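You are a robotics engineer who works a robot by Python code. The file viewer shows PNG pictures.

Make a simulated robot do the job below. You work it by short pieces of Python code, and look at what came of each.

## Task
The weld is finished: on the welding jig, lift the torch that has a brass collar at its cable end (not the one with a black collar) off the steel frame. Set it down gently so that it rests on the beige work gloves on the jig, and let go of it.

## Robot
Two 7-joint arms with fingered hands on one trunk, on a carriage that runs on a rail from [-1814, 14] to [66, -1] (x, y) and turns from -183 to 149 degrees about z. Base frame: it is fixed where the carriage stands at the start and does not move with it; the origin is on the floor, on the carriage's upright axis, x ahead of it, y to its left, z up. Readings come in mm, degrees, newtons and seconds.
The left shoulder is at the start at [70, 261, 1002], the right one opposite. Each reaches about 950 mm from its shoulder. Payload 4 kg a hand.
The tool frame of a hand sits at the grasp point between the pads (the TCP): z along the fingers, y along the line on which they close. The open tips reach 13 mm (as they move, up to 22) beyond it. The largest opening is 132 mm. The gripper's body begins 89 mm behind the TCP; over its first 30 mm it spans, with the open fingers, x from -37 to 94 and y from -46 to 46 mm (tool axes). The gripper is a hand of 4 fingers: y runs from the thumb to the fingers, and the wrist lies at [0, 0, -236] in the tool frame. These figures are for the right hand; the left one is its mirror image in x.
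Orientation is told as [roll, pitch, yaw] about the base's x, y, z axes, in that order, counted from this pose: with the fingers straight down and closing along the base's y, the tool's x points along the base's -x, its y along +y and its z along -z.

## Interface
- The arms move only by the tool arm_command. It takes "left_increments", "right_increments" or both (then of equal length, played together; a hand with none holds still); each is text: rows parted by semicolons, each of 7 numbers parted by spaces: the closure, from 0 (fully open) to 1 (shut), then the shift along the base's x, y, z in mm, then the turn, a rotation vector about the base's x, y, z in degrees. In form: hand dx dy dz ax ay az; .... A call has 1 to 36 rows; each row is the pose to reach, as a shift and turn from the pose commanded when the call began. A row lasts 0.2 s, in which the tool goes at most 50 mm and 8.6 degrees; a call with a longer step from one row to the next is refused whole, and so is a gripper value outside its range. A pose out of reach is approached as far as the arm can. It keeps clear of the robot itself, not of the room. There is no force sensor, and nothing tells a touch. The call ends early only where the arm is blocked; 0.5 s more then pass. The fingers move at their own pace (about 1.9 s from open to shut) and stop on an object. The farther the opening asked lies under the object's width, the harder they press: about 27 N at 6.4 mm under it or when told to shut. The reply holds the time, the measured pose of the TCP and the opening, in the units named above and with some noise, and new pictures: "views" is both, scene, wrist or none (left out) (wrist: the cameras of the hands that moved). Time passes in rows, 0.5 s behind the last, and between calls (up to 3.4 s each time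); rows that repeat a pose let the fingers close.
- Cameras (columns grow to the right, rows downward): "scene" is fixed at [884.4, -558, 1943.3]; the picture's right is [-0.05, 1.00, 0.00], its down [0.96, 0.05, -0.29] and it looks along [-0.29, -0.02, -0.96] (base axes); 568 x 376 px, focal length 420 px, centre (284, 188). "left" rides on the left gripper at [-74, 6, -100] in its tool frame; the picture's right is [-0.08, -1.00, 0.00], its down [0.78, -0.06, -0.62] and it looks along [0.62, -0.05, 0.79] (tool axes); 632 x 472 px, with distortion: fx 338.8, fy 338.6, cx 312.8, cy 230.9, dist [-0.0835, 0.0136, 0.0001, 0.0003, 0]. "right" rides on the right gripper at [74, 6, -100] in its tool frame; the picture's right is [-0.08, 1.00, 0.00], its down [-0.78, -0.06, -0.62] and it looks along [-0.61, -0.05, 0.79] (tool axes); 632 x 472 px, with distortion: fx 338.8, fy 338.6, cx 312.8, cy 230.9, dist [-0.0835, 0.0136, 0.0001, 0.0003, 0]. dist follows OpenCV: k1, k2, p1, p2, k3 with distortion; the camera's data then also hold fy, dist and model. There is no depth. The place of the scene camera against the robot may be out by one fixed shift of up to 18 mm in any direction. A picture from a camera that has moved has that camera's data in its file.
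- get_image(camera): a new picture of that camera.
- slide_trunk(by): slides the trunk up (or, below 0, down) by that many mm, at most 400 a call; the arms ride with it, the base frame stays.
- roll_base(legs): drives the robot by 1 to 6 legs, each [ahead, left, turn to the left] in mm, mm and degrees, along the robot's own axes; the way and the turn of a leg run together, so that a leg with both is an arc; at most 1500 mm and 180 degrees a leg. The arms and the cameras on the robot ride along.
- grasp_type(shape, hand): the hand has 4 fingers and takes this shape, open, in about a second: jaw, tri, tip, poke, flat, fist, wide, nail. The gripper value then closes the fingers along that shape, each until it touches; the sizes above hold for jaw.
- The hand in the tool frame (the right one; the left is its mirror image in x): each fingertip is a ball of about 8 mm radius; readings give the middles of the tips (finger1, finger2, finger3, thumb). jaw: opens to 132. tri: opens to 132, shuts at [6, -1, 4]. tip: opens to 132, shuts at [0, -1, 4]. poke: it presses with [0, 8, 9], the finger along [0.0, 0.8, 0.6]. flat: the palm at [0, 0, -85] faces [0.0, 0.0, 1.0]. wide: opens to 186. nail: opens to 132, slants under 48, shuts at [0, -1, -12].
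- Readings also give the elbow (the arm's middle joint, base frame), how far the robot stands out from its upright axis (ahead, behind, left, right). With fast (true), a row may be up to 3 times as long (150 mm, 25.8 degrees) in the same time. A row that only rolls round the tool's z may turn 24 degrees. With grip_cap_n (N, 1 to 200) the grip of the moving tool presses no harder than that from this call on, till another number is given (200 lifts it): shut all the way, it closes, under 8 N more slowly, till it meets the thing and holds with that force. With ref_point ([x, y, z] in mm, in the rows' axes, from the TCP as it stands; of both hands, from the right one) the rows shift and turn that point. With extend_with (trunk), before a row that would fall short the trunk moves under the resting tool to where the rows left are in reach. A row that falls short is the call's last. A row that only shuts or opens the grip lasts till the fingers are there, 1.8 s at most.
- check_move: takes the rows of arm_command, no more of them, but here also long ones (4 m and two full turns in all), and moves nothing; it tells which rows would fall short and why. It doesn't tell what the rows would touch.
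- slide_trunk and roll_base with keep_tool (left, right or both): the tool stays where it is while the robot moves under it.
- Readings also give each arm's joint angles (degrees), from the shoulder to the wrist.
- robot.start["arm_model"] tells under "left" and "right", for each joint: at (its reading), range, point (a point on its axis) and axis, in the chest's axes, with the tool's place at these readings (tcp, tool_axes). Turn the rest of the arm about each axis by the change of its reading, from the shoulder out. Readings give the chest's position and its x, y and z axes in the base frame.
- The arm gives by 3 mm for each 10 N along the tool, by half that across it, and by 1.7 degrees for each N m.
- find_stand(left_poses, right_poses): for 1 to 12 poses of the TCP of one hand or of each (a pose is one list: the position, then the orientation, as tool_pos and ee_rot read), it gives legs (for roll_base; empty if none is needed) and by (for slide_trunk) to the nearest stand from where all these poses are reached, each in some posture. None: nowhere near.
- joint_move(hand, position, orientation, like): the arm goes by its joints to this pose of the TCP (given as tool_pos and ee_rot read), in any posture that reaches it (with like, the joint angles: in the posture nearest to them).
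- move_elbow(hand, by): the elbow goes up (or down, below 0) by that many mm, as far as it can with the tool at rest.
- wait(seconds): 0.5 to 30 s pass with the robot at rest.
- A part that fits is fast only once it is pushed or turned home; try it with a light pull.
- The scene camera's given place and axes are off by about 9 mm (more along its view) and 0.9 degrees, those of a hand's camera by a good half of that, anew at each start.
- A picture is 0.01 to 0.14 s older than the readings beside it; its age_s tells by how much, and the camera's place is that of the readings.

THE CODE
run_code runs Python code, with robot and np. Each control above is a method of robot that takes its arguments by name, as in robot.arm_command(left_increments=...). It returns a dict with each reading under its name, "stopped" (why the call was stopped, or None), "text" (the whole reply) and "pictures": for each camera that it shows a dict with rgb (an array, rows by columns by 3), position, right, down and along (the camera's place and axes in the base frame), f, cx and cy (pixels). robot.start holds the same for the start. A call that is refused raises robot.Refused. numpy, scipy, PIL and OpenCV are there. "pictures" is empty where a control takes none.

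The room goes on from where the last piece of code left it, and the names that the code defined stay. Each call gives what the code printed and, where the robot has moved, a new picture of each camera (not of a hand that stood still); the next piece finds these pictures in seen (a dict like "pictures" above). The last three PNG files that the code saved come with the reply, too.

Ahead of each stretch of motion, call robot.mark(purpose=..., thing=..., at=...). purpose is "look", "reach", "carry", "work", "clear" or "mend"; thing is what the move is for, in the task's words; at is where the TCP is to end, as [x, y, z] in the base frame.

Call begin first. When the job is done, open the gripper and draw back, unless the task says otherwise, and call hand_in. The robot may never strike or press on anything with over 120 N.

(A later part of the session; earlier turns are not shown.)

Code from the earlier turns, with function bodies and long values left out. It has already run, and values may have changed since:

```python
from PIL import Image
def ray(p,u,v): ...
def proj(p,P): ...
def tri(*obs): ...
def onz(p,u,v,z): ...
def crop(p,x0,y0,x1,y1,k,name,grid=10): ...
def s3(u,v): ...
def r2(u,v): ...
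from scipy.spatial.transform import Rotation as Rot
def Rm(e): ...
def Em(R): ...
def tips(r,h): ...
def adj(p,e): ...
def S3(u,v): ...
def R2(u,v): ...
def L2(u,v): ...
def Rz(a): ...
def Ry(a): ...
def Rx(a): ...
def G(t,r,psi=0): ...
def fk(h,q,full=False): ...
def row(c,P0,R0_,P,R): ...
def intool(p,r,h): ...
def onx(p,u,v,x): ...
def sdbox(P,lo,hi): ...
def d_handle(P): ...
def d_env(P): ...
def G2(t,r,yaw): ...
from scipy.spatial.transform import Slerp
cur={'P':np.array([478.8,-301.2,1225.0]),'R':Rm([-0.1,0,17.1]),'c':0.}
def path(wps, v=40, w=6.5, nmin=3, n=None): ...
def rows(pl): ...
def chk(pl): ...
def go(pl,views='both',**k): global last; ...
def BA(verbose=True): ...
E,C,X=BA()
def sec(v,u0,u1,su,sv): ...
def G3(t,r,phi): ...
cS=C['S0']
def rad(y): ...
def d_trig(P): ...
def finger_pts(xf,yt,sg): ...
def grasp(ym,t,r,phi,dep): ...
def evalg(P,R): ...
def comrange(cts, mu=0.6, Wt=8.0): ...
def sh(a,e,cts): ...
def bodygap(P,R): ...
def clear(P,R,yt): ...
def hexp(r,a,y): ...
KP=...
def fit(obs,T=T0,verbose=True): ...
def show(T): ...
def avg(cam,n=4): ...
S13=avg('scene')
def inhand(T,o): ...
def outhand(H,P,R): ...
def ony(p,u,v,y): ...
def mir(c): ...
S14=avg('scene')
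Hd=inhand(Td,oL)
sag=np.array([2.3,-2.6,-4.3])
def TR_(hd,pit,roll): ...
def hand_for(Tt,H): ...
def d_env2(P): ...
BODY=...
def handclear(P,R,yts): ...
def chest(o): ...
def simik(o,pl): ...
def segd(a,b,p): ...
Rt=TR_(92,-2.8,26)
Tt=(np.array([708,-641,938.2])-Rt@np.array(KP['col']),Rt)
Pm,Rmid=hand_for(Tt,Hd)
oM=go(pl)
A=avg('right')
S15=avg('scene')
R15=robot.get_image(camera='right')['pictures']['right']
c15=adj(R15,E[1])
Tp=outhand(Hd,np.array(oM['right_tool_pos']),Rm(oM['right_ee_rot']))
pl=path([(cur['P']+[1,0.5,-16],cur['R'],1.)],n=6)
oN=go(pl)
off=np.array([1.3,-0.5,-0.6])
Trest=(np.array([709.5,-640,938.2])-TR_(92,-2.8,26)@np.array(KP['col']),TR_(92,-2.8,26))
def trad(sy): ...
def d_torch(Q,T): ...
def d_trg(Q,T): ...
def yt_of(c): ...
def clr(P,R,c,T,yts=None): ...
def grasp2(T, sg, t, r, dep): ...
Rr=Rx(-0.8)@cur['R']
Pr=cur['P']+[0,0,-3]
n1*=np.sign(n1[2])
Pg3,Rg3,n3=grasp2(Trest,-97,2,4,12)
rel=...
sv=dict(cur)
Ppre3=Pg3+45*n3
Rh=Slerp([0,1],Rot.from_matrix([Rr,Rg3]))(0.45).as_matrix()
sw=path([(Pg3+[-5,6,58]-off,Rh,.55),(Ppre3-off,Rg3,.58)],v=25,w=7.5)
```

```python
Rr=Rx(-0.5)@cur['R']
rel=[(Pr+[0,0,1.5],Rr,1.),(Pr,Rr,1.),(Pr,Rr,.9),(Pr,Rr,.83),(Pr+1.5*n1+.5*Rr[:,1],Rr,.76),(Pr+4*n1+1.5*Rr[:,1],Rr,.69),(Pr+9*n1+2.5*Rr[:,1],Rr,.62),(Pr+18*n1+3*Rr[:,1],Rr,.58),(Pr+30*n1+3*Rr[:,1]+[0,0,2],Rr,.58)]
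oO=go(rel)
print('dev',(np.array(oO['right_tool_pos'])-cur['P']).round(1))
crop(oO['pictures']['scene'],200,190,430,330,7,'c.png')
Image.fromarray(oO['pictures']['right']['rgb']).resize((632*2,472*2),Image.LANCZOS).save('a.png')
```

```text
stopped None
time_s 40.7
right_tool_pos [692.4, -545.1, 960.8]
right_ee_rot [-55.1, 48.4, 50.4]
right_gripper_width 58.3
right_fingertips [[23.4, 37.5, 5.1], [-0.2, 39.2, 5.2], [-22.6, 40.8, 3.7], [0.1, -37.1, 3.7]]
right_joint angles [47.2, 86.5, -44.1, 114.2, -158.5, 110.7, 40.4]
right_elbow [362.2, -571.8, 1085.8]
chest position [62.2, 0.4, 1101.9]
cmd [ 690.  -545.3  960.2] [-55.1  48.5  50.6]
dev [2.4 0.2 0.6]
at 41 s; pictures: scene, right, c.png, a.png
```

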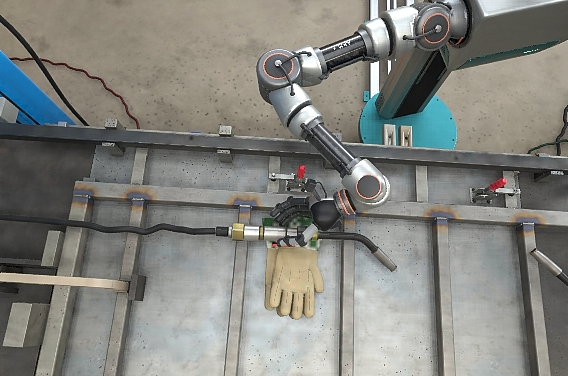

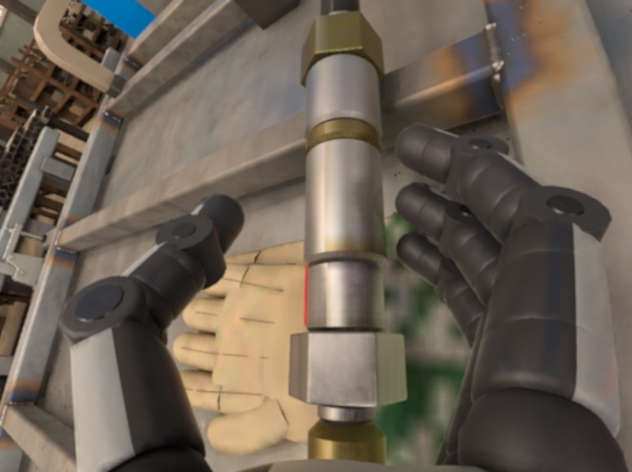

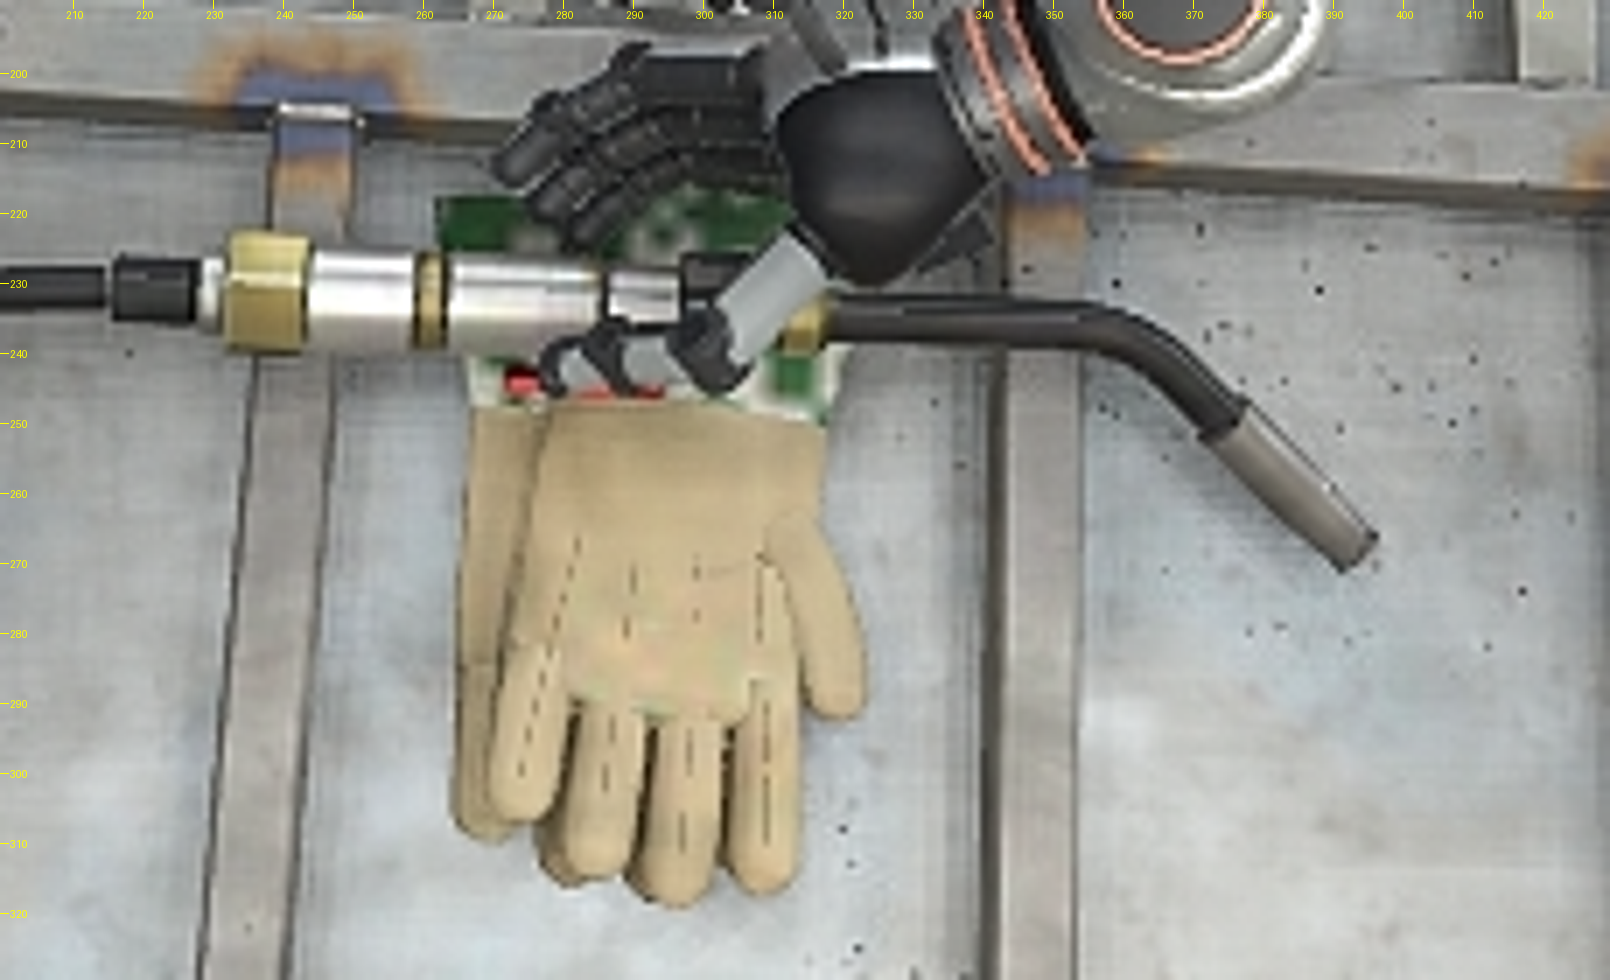

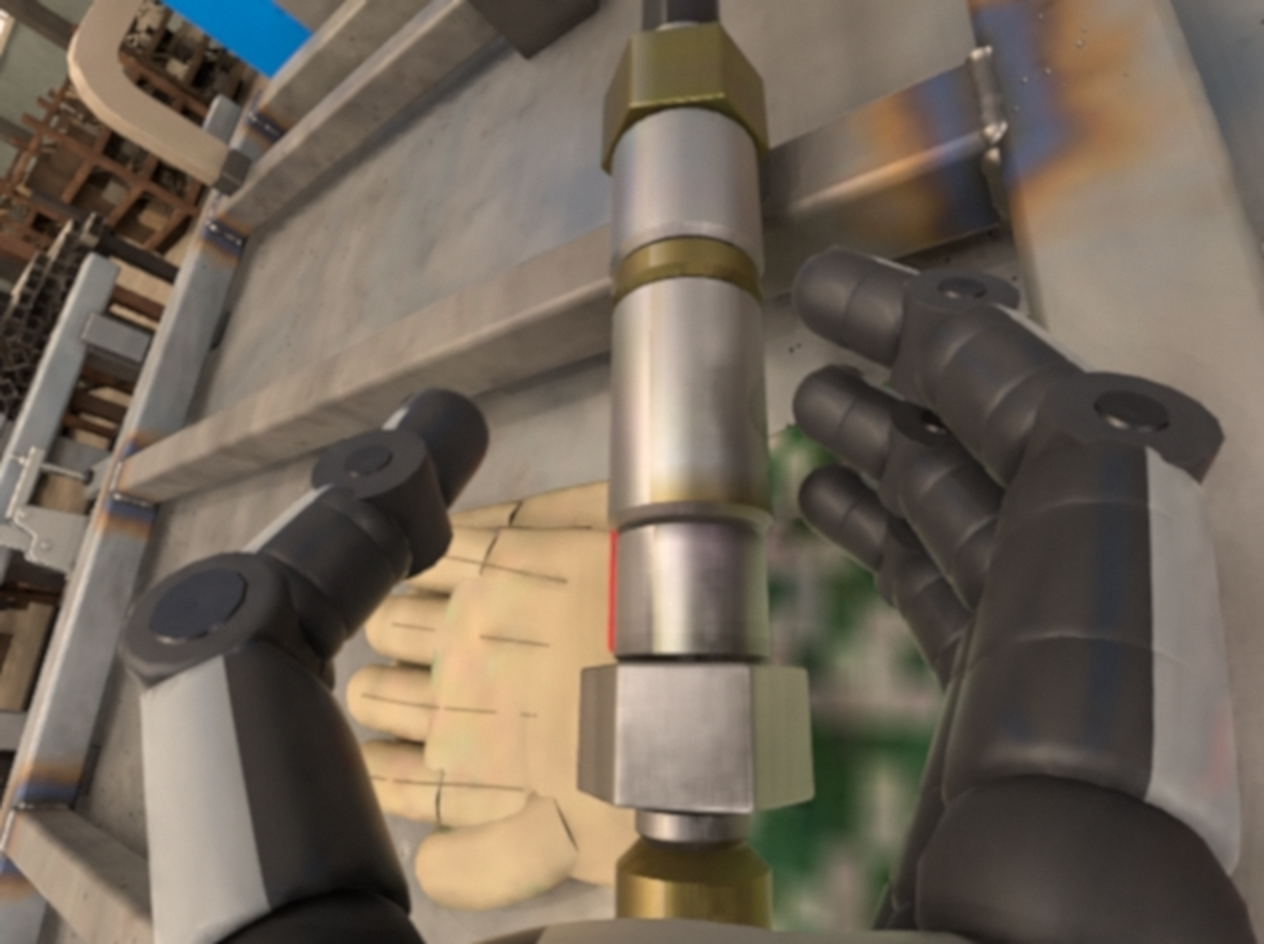

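```python
S16=avg('scene',6);R16=robot.get_image(camera='right')['pictures']['right'];c16=adj(R16,E[1])
Tf=fit([('blkA',c16,307.5,332,2),('blkB',c16,375.5,332.5,2),('blkC',c16,403.5,334,2),('blkD',c16,290.5,334.5,2),('colA',c16,316,53,2),('colB',c16,362.5,48.5,2),('colD',c16,301,81,2),('colC',c16,384,73,2),('nut',cS,313.7,235.2,1),('tip',cS,393.7,268.7,.7),('nozb',cS,374,249.5,.7),('col',cS,237.3,231.3,.7),('bend',cS,354,235.5,2)],Trest)
strips=[x[205:250,0:260] for x in (S13,S14,S15,oN['pictures']['scene']['rgb'],S16)]
im=np.concatenate(strips,0).astype(float);im=np.clip((im/255)**.65*255,0,255).astype(np.uint8)
Image.fromarray(im).resize((260*7,225*7),Image.BICUBIC).save('a.png')
def trace(im,u1):
    g=im.astype(float).mean(2);out=[]
    for u in range(2,u1,8):
        c=g[210:245,u-1:u+2].mean(1);k=np.convolve(c,np.ones(5)/5,'same');k[:2]=k[-2:]=255;i=k.argmin()
        out.append(round(210+i+(0.5*(k[i-1]-k[i+1])/(k[i-1]-2*k[i]+k[i+1]+1e-9)),1))
    return out
print(trace(S15,215));print(trace(S16,215))
```

```text
res [ 0.4  0.  -0.3  0.2 -0.2  1.  -1.1 -0.  -0.  -0.7  0.4 -0.7 -0.4  1.1
  0.8  1.5 -1.7 -1.  -2.1 -0.1 -0.5 -0.6 -3.4  0.4  0.5  0.1]
heading 91.4 pitch -1.8 roll 31.2 {'relief': [699.0, -707.0, 936.0], 'col': [698.0, -656.0, 935.0], 'nut': [693.0, -467.0, 929.0], 'bend': [690.0, -360.0, 925.0], 'tip': [761.0, -257.0, 878.0]} block [ 693.8 -496.3  929.5]
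[np.float64(217.4), np.float64(218.2), np.float64(219.0), np.float64(219.3), np.float64(219.9), np.float64(220.9), np.float64(221.8), np.float64(227.7), np.float64(223.6), np.float64(223.7), np.float64(224.2), np.float64(224.9), np.float64(226.7), np.float64(228.7), np.float64(228.8), np.float64(228.7), np.float64(229.0), np.float64(230.9), np.float64(233.0), np.float64(231.9), np.float64(229.6), np.float64(230.8), np.float64(232.8), np.float64(233.6), np.float64(234.9), np.float64(235.1), np.float64(235.6)]
[np.float64(217.0), np.float64(217.8), np.float64(218.5), np.float64(219.0), np.float64(219.5), np.float64(220.5), np.float64(221.5), np.float64(227.7), np.float64(223.3), np.float64(223.7), np.float64(224.2), np.float64(225.9), np.float64(227.9), np.float64(229.6), np.float64(229.7), np.float64(229.1), np.float64(229.8), np.float64(231.1), np.float64(231.7), np.float64(228.7), np.float64(226.5), np.float64(227.8), np.float64(229.1), np.float64(230.2), np.float64(231.6), np.float64(231.1), np.float64(230.7)]
at 41 s; pictures: a.png
```

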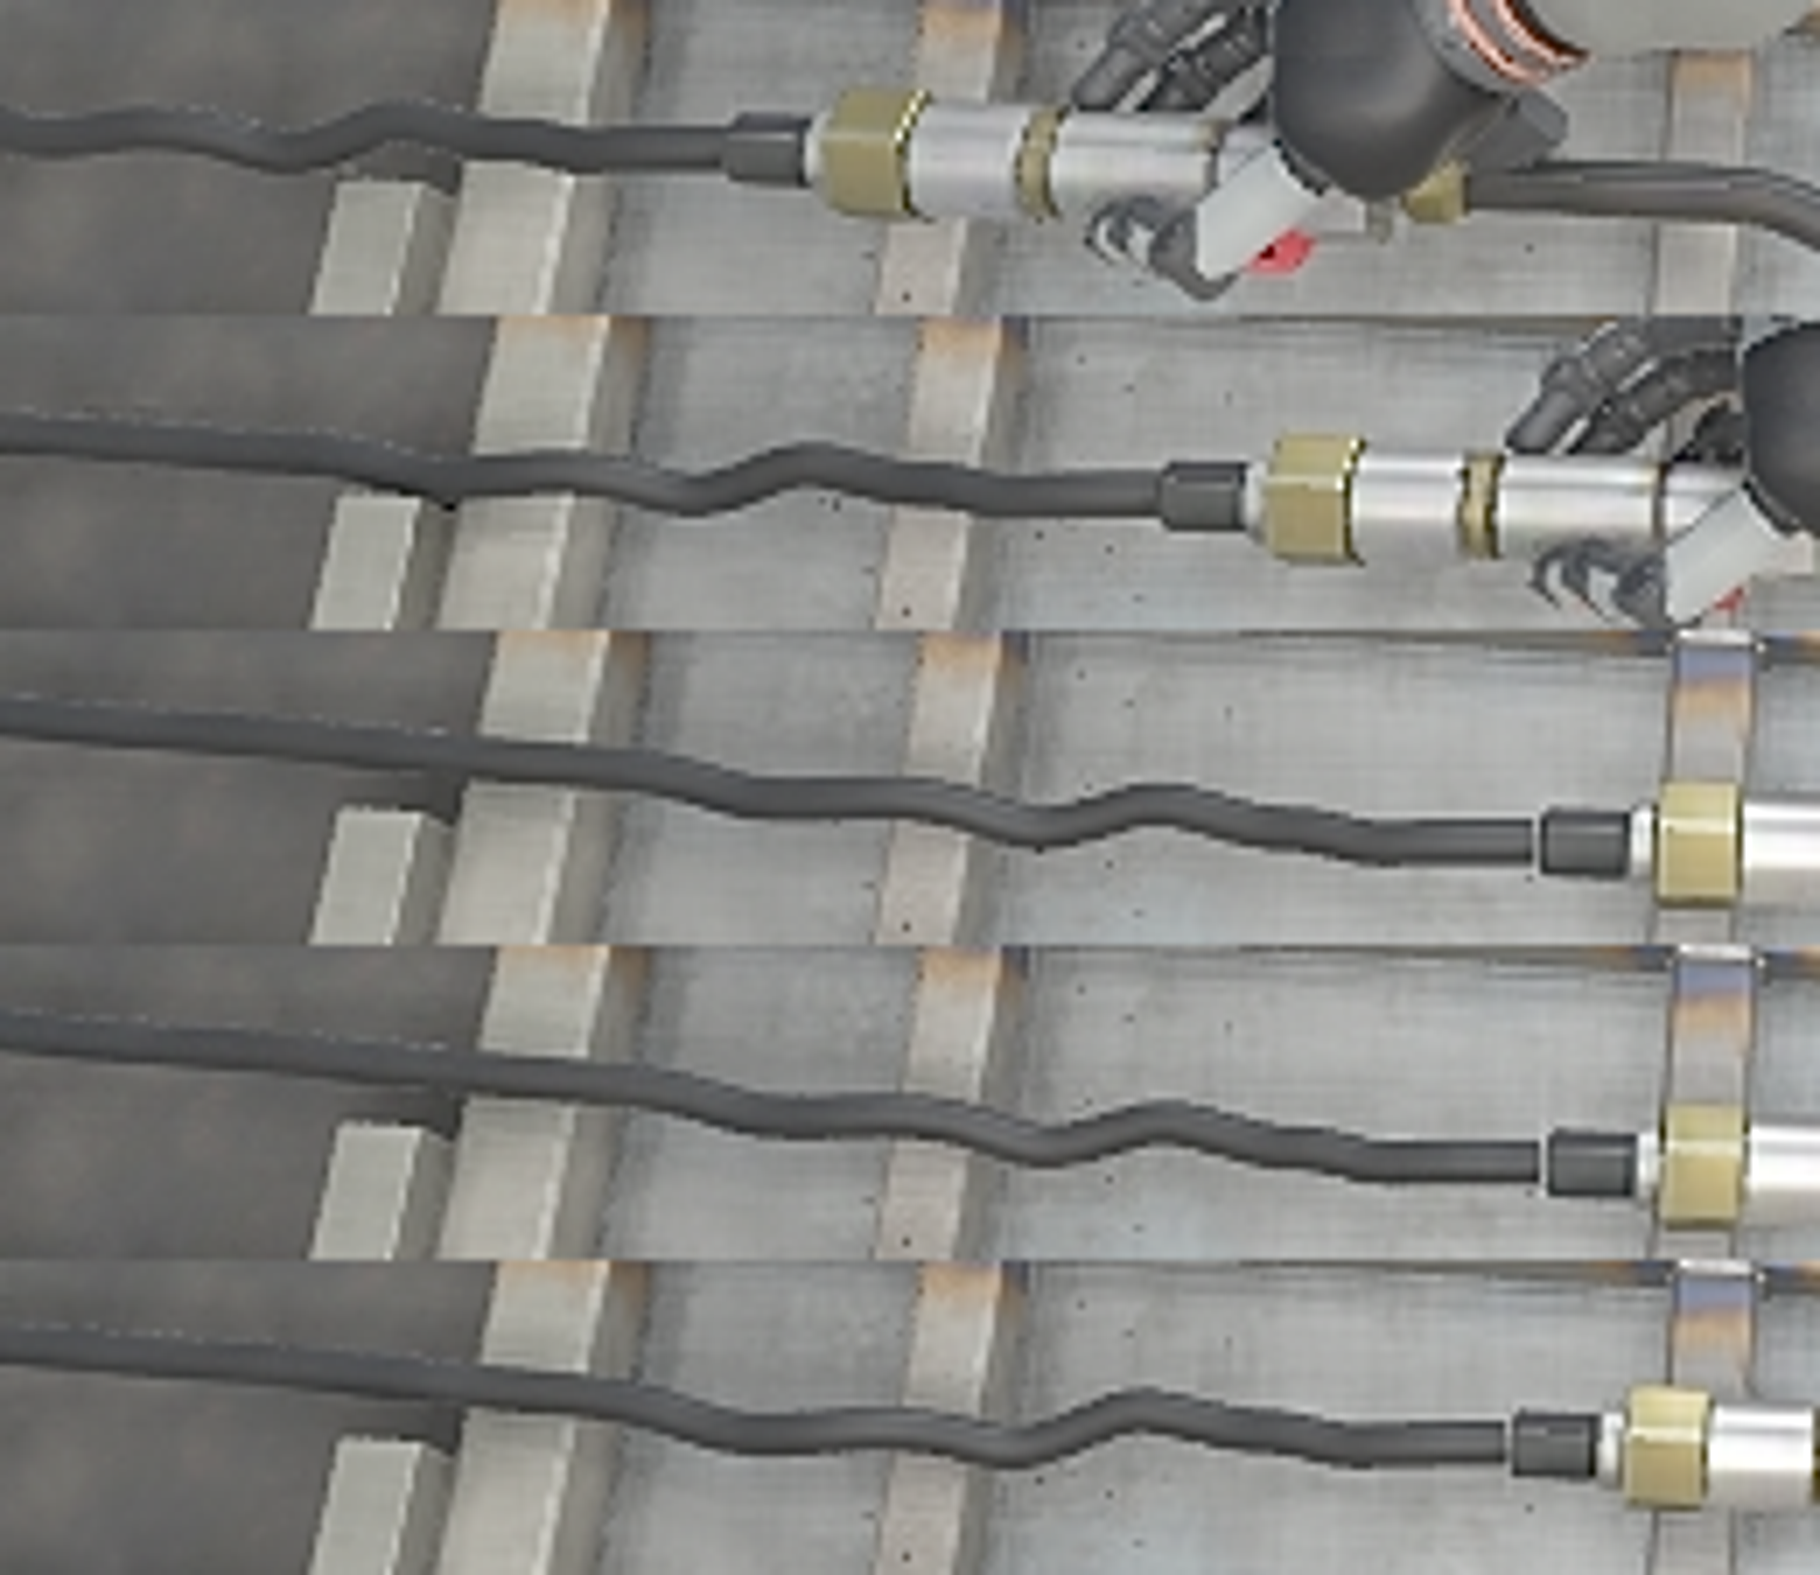

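```python
off=np.array([1.9,0,0.2])
Trest=(Tf[0]+[0,0,1.5],Rz(1.4)@Rx(-2.3)@Ry(31))
Pg3,Rg3,n3=grasp2(Trest,-99,2,6,12);print(Pg3,Em(Rg3),clr(Pg3,Rg3,.6,Trest),clr(Pg3,Rg3,.6,Trest,[24]*4))
robot.mark(purpose="reach",thing="torch with the brass collar",at=[round(float(v)) for v in Pg3])
Ppre3=Pg3+42*n3
Rh=Slerp([0,1],Rot.from_matrix([cur['R'],Rg3]))(0.4).as_matrix()
sw=path([(Pg3+[-3,10,56]-off,Rh,.56),(Ppre3-off,Rg3,.58)],v=25,w=7.3)
for P,R,c in sw: print(P.round(),round(c,2),clr(P+off,R,c,Trest))
o=chk(sw+[(Pg3-off,Rg3,.58)])
```

```text
[ 693.677657   -583.84216891  927.91055626] [25.04739386  4.11229892 92.24727707] ('env', [21, 30, 29, 20], 'torch', [10, 12, 12, 9], 'trig', 7, 'body', 79, 62) ('env', [18, 36, 31, 24], 'torch', [1, 3, 3, 0], 'trig', 6, 'body', 79, 62)
[ 690. -548.  963.] 0.58 ('env', [38, 25, 14, 78], 'torch', [23, 8, -1, 28], 'trig', 27, 'body', 44, 27)
[ 689. -554.  969.] 0.58 ('env', [46, 32, 22, 82], 'torch', [28, 12, 1, 31], 'trig', 33, 'body', 53, 40)
[ 689. -561.  975.] 0.57 ('env', [51, 42, 30, 86], 'torch', [33, 18, 5, 34], 'trig', 41, 'body', 61, 53)
[ 689. -567.  980.] 0.57 ('env', [59, 48, 38, 83], 'torch', [38, 23, 11, 36], 'trig', 48, 'body', 70, 63)
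[ 689. -572.  983.] 0.56 ('env', [64, 52, 42, 80], 'torch', [41, 28, 16, 36], 'trig', 54, 'body', 78, 68)
[ 689. -574.  984.] 0.56 ('env', [66, 55, 45, 76], 'torch', [43, 31, 20, 34], 'trig', 52, 'body', 85, 75)
[ 690. -576.  984.] 0.56 ('env', [68, 57, 48, 72], 'torch', [43, 33, 23, 31], 'trig', 50, 'body', 94, 82)
[ 691. -578.  983.] 0.57 ('env', [70, 60, 51, 69], 'torch', [43, 34, 25, 29], 'trig', 47, 'body', 104, 88)
[ 693. -579.  982.] 0.57 ('env', [69, 63, 55, 64], 'torch', [41, 34, 27, 27], 'trig', 43, 'body', 114, 97)
[ 697. -580.  980.] 0.57 ('env', [68, 65, 58, 60], 'torch', [36, 32, 27, 24], 'trig', 39, 'body', 125, 102)
[ 700. -581.  977.] 0.57 ('env', [66, 67, 62, 56], 'torch', [32, 30, 26, 22], 'trig', 34, 'body', 137, 104)
[ 704. -582.  973.] 0.58 ('env', [63, 68, 65, 51], 'torch', [27, 27, 24, 21], 'trig', 29, 'body', 133, 105)
[ 708. -582.  968.] 0.58 ('env', [59, 67, 66, 47], 'torch', [22, 23, 21, 20], 'trig', 25, 'body', 122, 104)
[ 709. -582.  966.] 0.58 ('env', [57, 66, 67, 45], 'torch', [19, 20, 20, 20], 'trig', 23, 'body', 116, 104)
15 every row is in reach
right fingertips at the last pose, as now bent (base frame): [[658.0, -607.0, 940.0], [657.0, -584.0, 939.0], [655.0, -561.0, 938.0], [726.0, -584.0, 907.0]]
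at 41 s; pictures: scene
```

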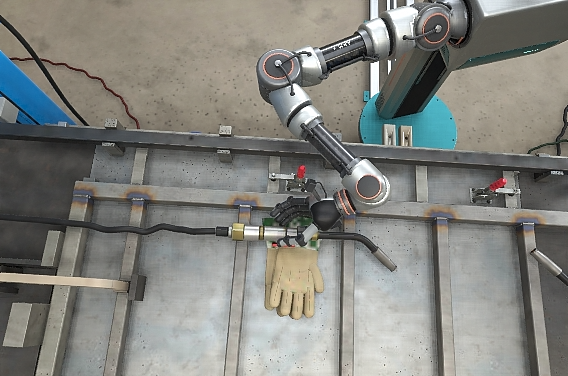

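```python
Rh0=Slerp([0,1],Rot.from_matrix([cur['R'],Rg3]))(0.06).as_matrix()
sw=path([(cur['P']+[-8,-2,11],Rh0,.5),(Pg3+[-6,10,56]-off,Rh,.5),(Ppre3-off,Rg3,.57)],v=25,w=7.3)
sw=[(P,R,.52 if i<1 else c) for i,(P,R,c) in enumerate(sw)]
for P,R,c in sw[:5]: print(P.round(),round(c,2),clr(P+off,R,c,Trest))
chk(sw)
oP=go(sw)
print('dev',(np.array(oP['right_tool_pos'])-cur['P']).round(1))
S17=avg('scene',4);R17=robot.get_image(camera='right')['pictures']['right'];c17=adj(R17,E[1])
crop(S17,200,190,430,330,7,'c.png')
Image.fromarray(R17['rgb']).resize((632*2,472*2),Image.LANCZOS).save('a.png')
```

```text
[ 684. -546.  967.] 0.52 ('env', [39, 24, 13, 84], 'torch', [32, 17, 7, 32], 'trig', 34, 'body', 46, 34)
[ 682. -549.  974.] 0.5 ('env', [40, 32, 19, 89], 'torch', [39, 24, 13, 37], 'trig', 41, 'body', 48, 47)
[ 683. -556.  978.] 0.5 ('env', [44, 39, 27, 91], 'torch', [42, 28, 16, 38], 'trig', 47, 'body', 56, 59)
[ 684. -564.  981.] 0.5 ('env', [52, 44, 33, 87], 'torch', [45, 32, 20, 39], 'trig', 54, 'body', 66, 66)
[ 685. -571.  983.] 0.5 ('env', [61, 48, 37, 82], 'torch', [47, 34, 23, 38], 'trig', 56, 'body', 74, 69)
14 every row is in reach
right fingertips at the last pose, as now bent (base frame): [[676.0, -605.0, 978.0], [674.0, -582.0, 977.0], [673.0, -559.0, 977.0], [744.0, -582.0, 946.0]]
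stopped None
time_s 43.9
right_tool_pos [712.0, -581.4, 965.5]
right_ee_rot [25.0, 4.0, 92.3]
right_gripper_width 57.0
right_fingertips [[22.3, 37.5, 4.6], [0.1, 37.2, 5.1], [-22.6, 37.0, 5.5], [-0.6, -37.7, 2.9]]
right_joint angles [108.6, 59.2, -115.2, 20.3, -93.7, 116.2, -29.1]
right_elbow [494.6, -463.2, 1157.4]
chest position [62.5, 0.9, 1101.5]
cmd [ 709.5 -581.9  965.7] [25.   4.1 92.2]
dev [ 2.5  0.5 -0.2]
at 44 s; pictures: scene, right, c.png, a.png
```

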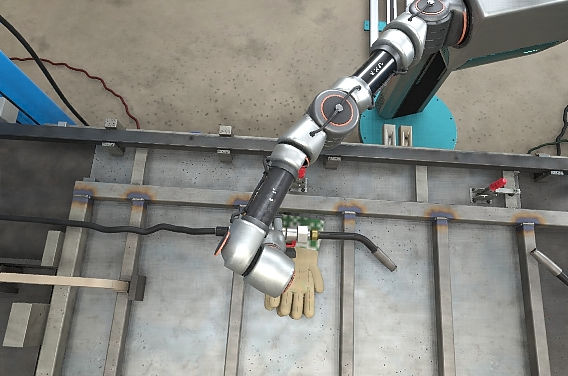

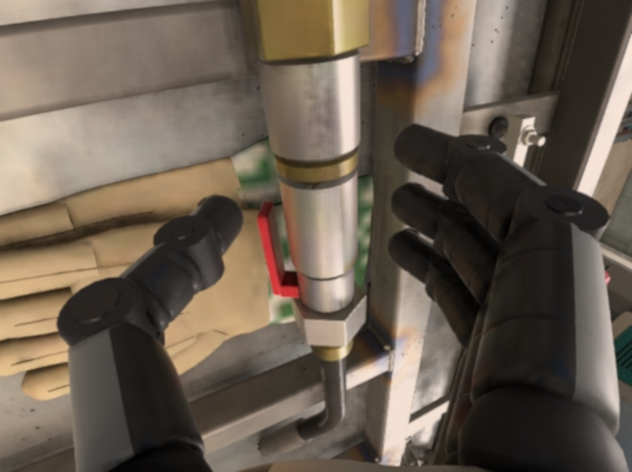

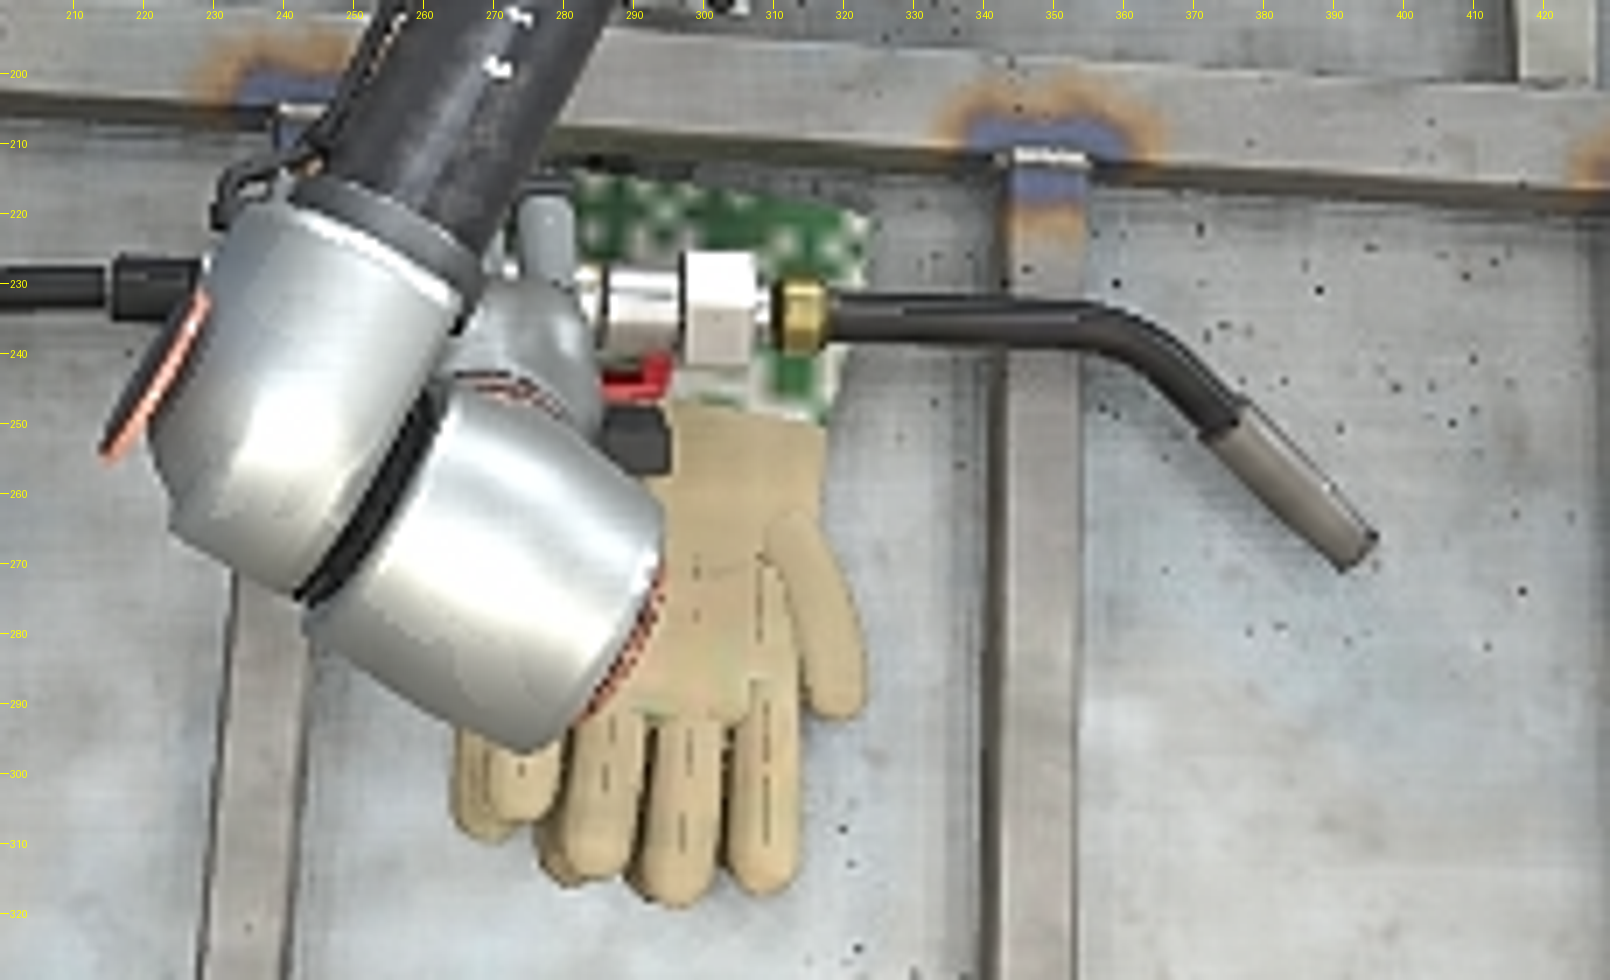

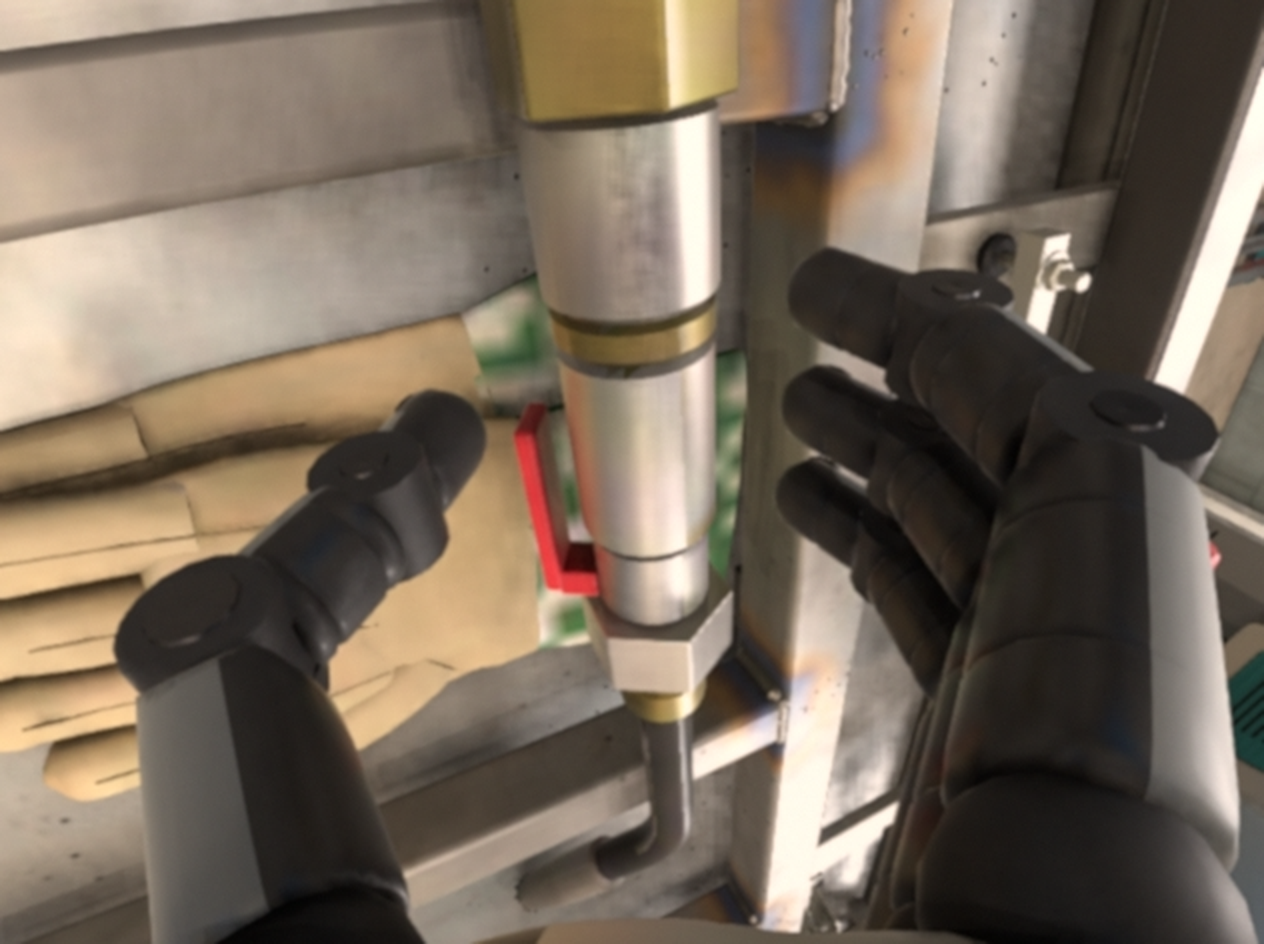

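```python
KP['blkDf']=hexp(23.3,60,0);KP['blkAf']=hexp(23.3,120,0);KP['blkBf']=hexp(23.3,180,0);KP['trigT']=[28.3,-83,6.5]
Tg=fit([('blkA',c16,307.5,332,2),('blkB',c16,375.5,332.5,2),('blkC',c16,403.5,334,2),('blkD',c16,290.5,334.5,2),('colA',c16,316,53,2),('colB',c16,362.5,48.5,2),('colD',c16,301,81,2),('colC',c16,384,73,2),
('colD',c17,262.5,60,2),('colA',c17,333.5,55,2),('colB',c17,368.5,44,2),('blkD',c17,304.5,319,2),('blkA',c17,346,320,2),('blkB',c17,366,295,2),('blkDf',c17,306,344,2),('blkAf',c17,344.5,345.5,2),('trigT',c17,263,217,3),
('nut',cS,313.7,235.2,1),('tip',cS,393.7,268.7,1),('nozb',cS,374,249.5,1),('col',cS,237.3,231.3,1),('bend',cS,354,235.5,2)],Trest)
for n,o in [('colA',[(c16,316,53),(c17,333.5,55)]),('colD',[(c16,301,81),(c17,262.5,60)]),('blkA',[(c16,307.5,332),(c17,346,320)]),('blkD',[(c16,290.5,334.5),(c17,304.5,319)])]:
    P,e=tri(*o);print(n,P,e,(Tg[1].T@(P-Tg[0])).round(1))
print('trig',(Tg[1].T@(tri((c17,263,217),(cS,271.7,244.5))[0]-Tg[0])).round(1))
print('bar2',onz(c17,100,19,915),onz(c17,100,105,915),'bar3',onz(c17,250,385,915))
Pg3,Rg3,n3=grasp2(Tg,-98,2,6,12);print(Pg3,Em(Rg3),clr(Pg3,Rg3,.58,Tg),clr(Pg3,Rg3,.6,Tg,[24]*4))
crop(R17,240,170,400,360,7,'a.png')
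```

```text
res [ 0.1  4.3  0.4  4.5  0.6  4.4 -1.7  3.4 -0.7 -1.9  0.4 -1.9 -1.3  0.3
  1.   0.6 -0.2 -2.2 -0.1 -2.4 -0.2 -2.1 -1.1  0.3 -0.8  0.4 -0.4 -0.5
  0.   0.1  0.4  0.1 -1.1 -0.2 -0.5 -1.7 -0.7 -0.2  0.6 -0.7 -1.3 -0.8
  1.1 -0.1]
heading 91.2 pitch -2.5 roll 30.9 {'relief': [697.0, -704.0, 941.0], 'col': [696.0, -653.0, 938.0], 'nut': [692.0, -464.0, 930.0], 'bend': [689.0, -357.0, 926.0], 'tip': [761.0, -255.0, 877.0]} block [ 692.3 -493.5  931.4]
colA [ 695.5 -635.2  960. ] [0.2, 0.2] [ -11.4 -154.3   19.2]
colD [ 715.  -636.1  948.5] [1.0, 1.0] [  11.2 -155.2   19.4]
blkA [ 692.5 -506.5  956.7] [0.4, 0.4] [-12.8 -25.6  21.1]
blkD [ 711.5 -506.2  944.3] [0.9, 0.9] [  9.9 -25.2  20.2]
trig [ 28.1 -82.8   7.6]
bar2 [ 762.5 -653.9  915. ] [ 772.3 -625.9  915. ] bar3 [ 750.5 -425.8  915. ]
[ 691.94508604 -580.06352289  928.52680191] [24.97303052  4.29511423 92.08756475] ('env', [25, 29, 27, 20], 'torch', [11, 13, 13, 11], 'trig', 6, 'body', 81, 62) ('env', [21, 35, 31, 25], 'torch', [1, 3, 3, 0], 'trig', 5, 'body', 81, 62)
at 44 s; pictures: a.png
```

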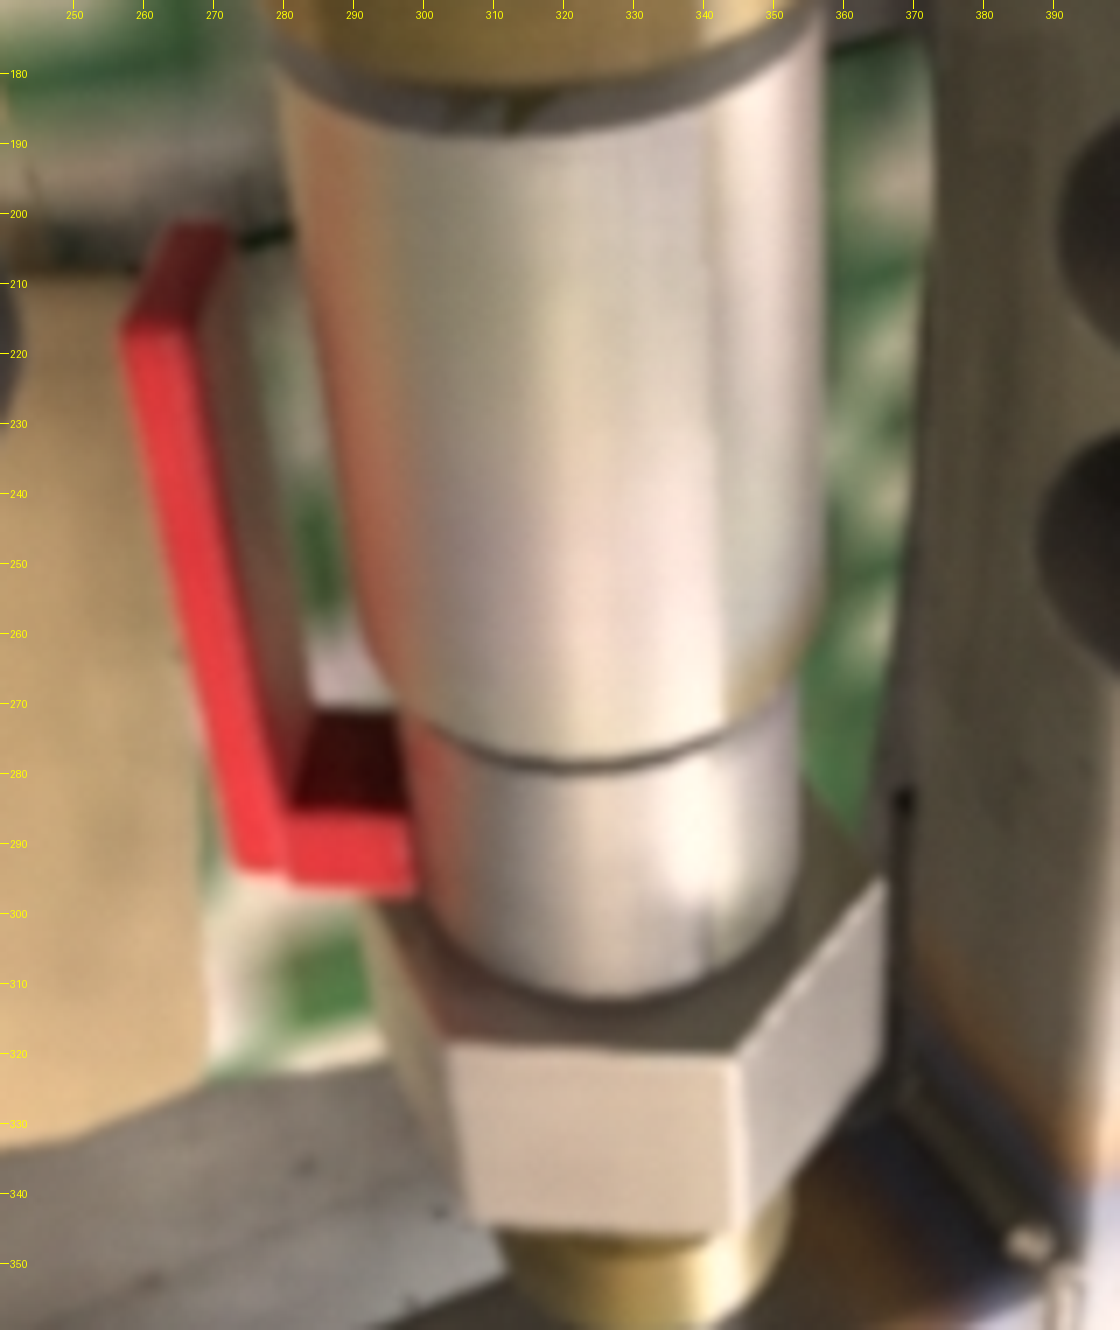

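```python
off=np.array([2.2,0.3,0.0])
Pg3,Rg3,n3=grasp2(Tg,-97,2,6,12.5);print(Pg3,clr(Pg3,Rg3,.58,Tg),clr(Pg3,Rg3,.6,Tg,[24]*4))
pl=path([(Pg3-off,Rg3,.6)],n=5)
chk(pl)
oQ=go(pl)
print('dev',(np.array(oQ['right_tool_pos'])-cur['P']).round(1))
print(((tips(oQ,'right')-Tg[0])@Tg[1]).round(1))
Image.fromarray(oQ['pictures']['right']['rgb']).resize((632*2,472*2),Image.LANCZOS).save('a.png')
```

```text
[ 691.71319657 -579.08889399  928.03048971] ('env', [25, 28, 26, 19], 'torch', [11, 13, 14, 11], 'trig', 5, 'body', 80, 61) ('env', [21, 34, 30, 24], 'torch', [1, 3, 3, 0], 'trig', 3, 'body', 80, 61)
5 every row is in reach
right fingertips at the last pose, as now bent (base frame): [[656.0, -602.0, 940.0], [655.0, -580.0, 939.0], [655.0, -557.0, 937.0], [724.0, -579.0, 909.0]]
stopped None
time_s 45.2
right_tool_pos [691.9, -579.1, 928.1]
right_ee_rot [25.0, 4.2, 92.3]
right_gripper_width 53.0
right_fingertips [[22.6, 34.7, 4.5], [0.2, 34.5, 5.8], [-23.0, 34.5, 6.5], [-0.2, -36.3, 4.2]]
right_joint angles [107.9, 66.9, -113.9, 35.0, -92.5, 113.6, -20.4]
right_elbow [464.1, -498.1, 1141.4]
chest position [61.9, 0.4, 1101.5]
cmd [ 689.5 -579.4  928. ] [25.   4.3 92.1]
dev [2.4 0.3 0.1]
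[[ -32.4 -119.7  -14.5]
 [ -32.1  -97.4  -16.6]
 [ -32.   -74.2  -18.1]
 [  38.2  -96.6   -7.6]]
at 45 s; pictures: scene, right, a.png
```

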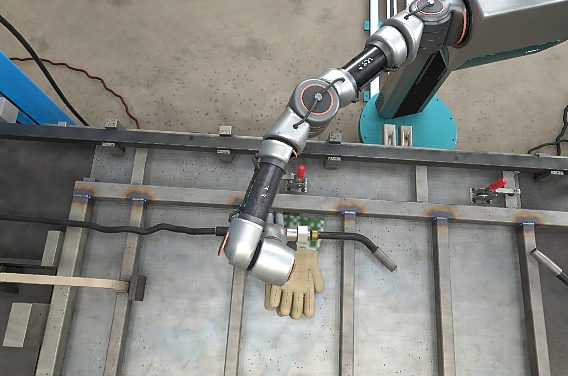

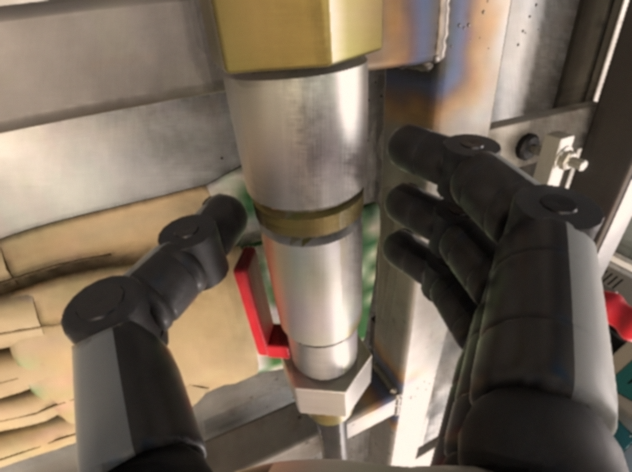

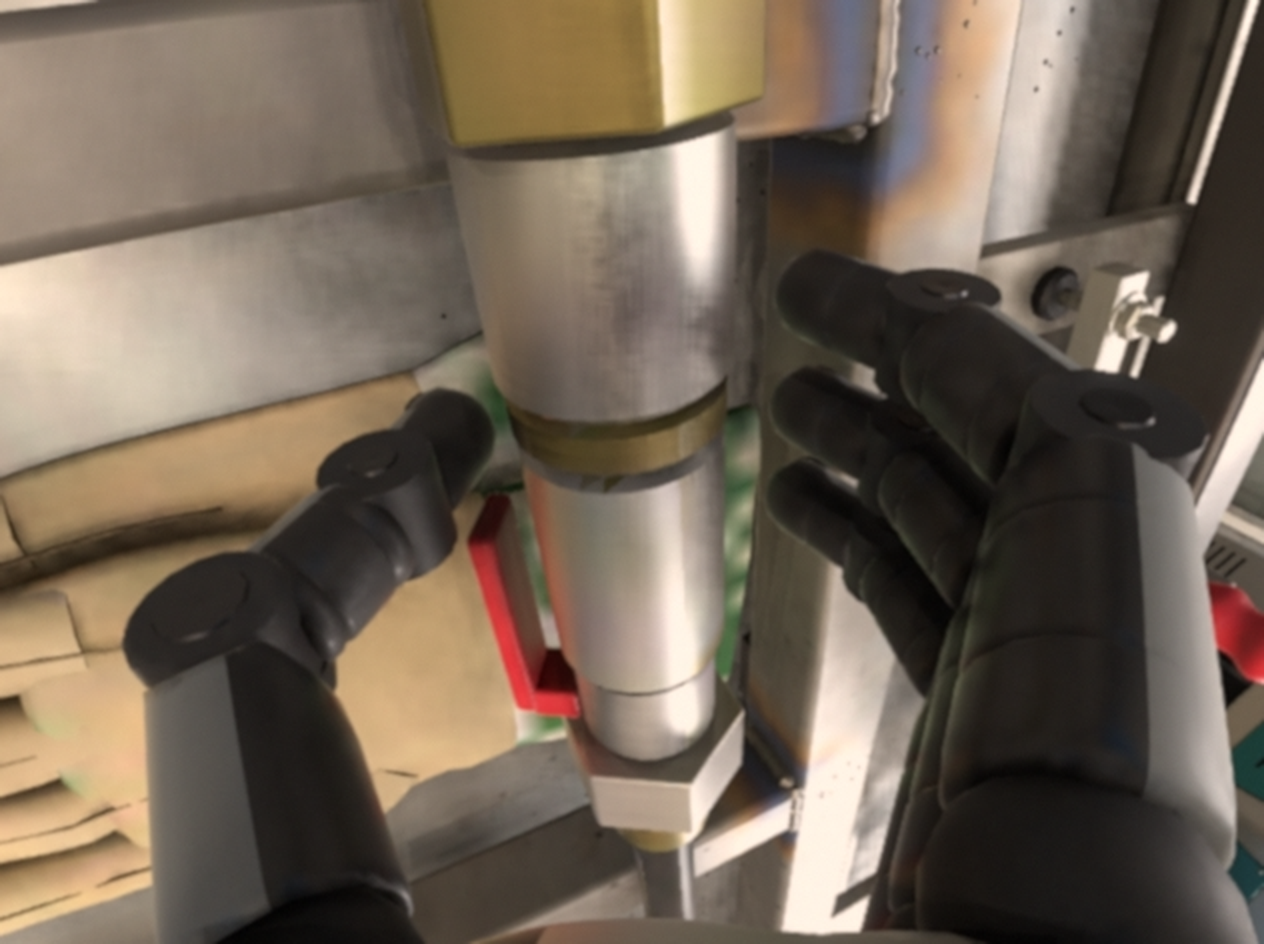

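```python
oR=go([(cur['P'],cur['R'],1.0)])
print('dev',(np.array(oR['right_tool_pos'])-cur['P']).round(1))
print(((tips(oR,'right')-Tg[0])@Tg[1]).round(1))
R18=oR['pictures']['right']
Image.fromarray(R18['rgb']).resize((632*2,472*2),Image.LANCZOS).save('a.png')
def rdev(o): return Rot.from_matrix(Rm(o['right_ee_rot'])@cur['R'].T).as_rotvec(degrees=True).round(2)
print(rdev(oQ),rdev(oR))
```

```text
stopped None
time_s 47.7
right_tool_pos [691.3, -578.3, 926.7]
right_ee_rot [25.1, 4.2, 92.1]
right_gripper_width 12.2
right_fingertips [[23.3, 8.4, 3.0], [-0.3, 6.5, 2.0], [-22.9, 4.8, 1.4], [0.5, -8.4, -1.1]]
right_joint angles [107.8, 67.0, -113.9, 35.2, -92.4, 113.7, -20.1]
right_elbow [463.4, -500.2, 1143.3]
chest position [65.2, -1.6, 1100.9]
cmd [ 689.5 -579.4  928. ] [25.   4.3 92.1]
dev [ 1.8  1.1 -1.3]
[[  -6.3 -119.4  -11.8]
 [  -4.4  -95.7  -11.4]
 [  -2.7  -73.1  -11.3]
 [  10.1  -96.4   -6.7]]
[0.09 0.03 0.21] [0.09 0.13 0.  ]
at 48 s; pictures: scene, right, a.png
```

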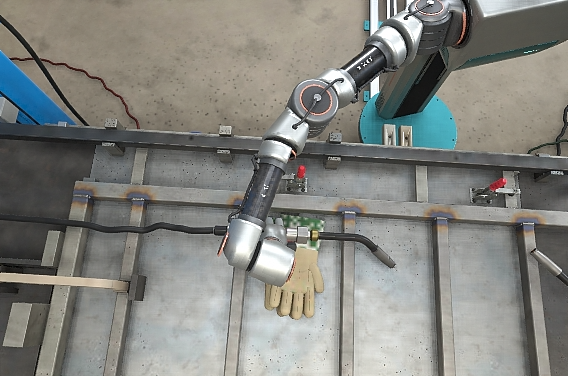

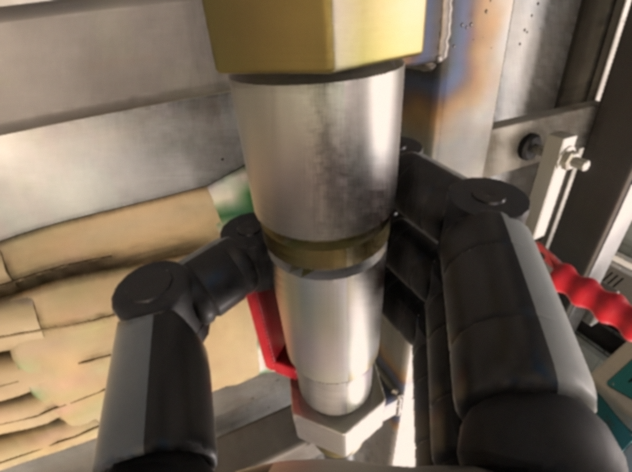

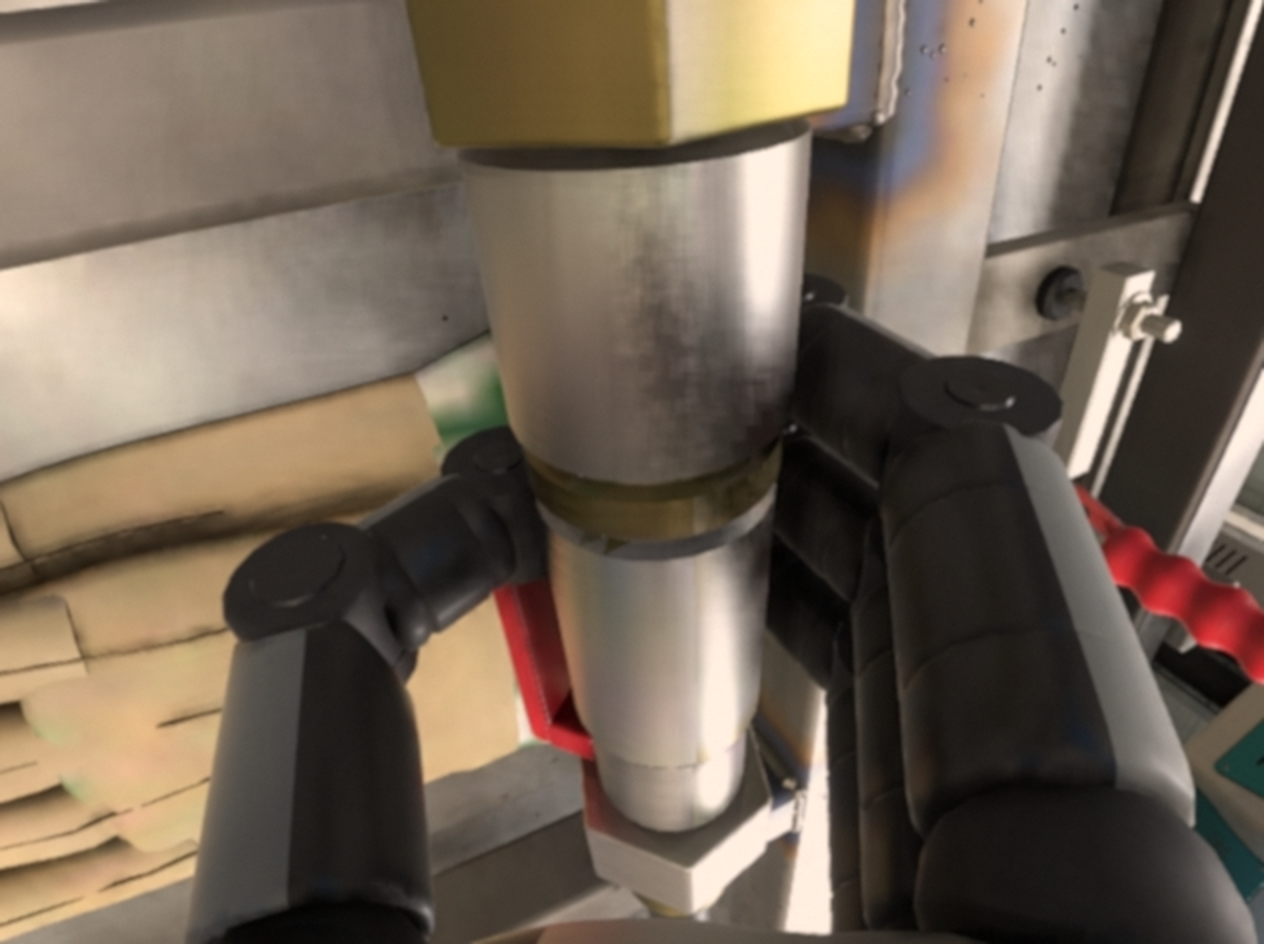

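```python
A=avg('right');S18=avg('scene');R18=robot.get_image(camera='right')['pictures']['right'];c18=adj(R18,E[1])
crop(A,190,0,440,110,6,'a.png');crop(A,230,340,420,472,7,'b.png')
crop(S18,190,200,420,290,8,'c.png')
```

```text
at 48 s; pictures: a.png, b.png, c.png
```

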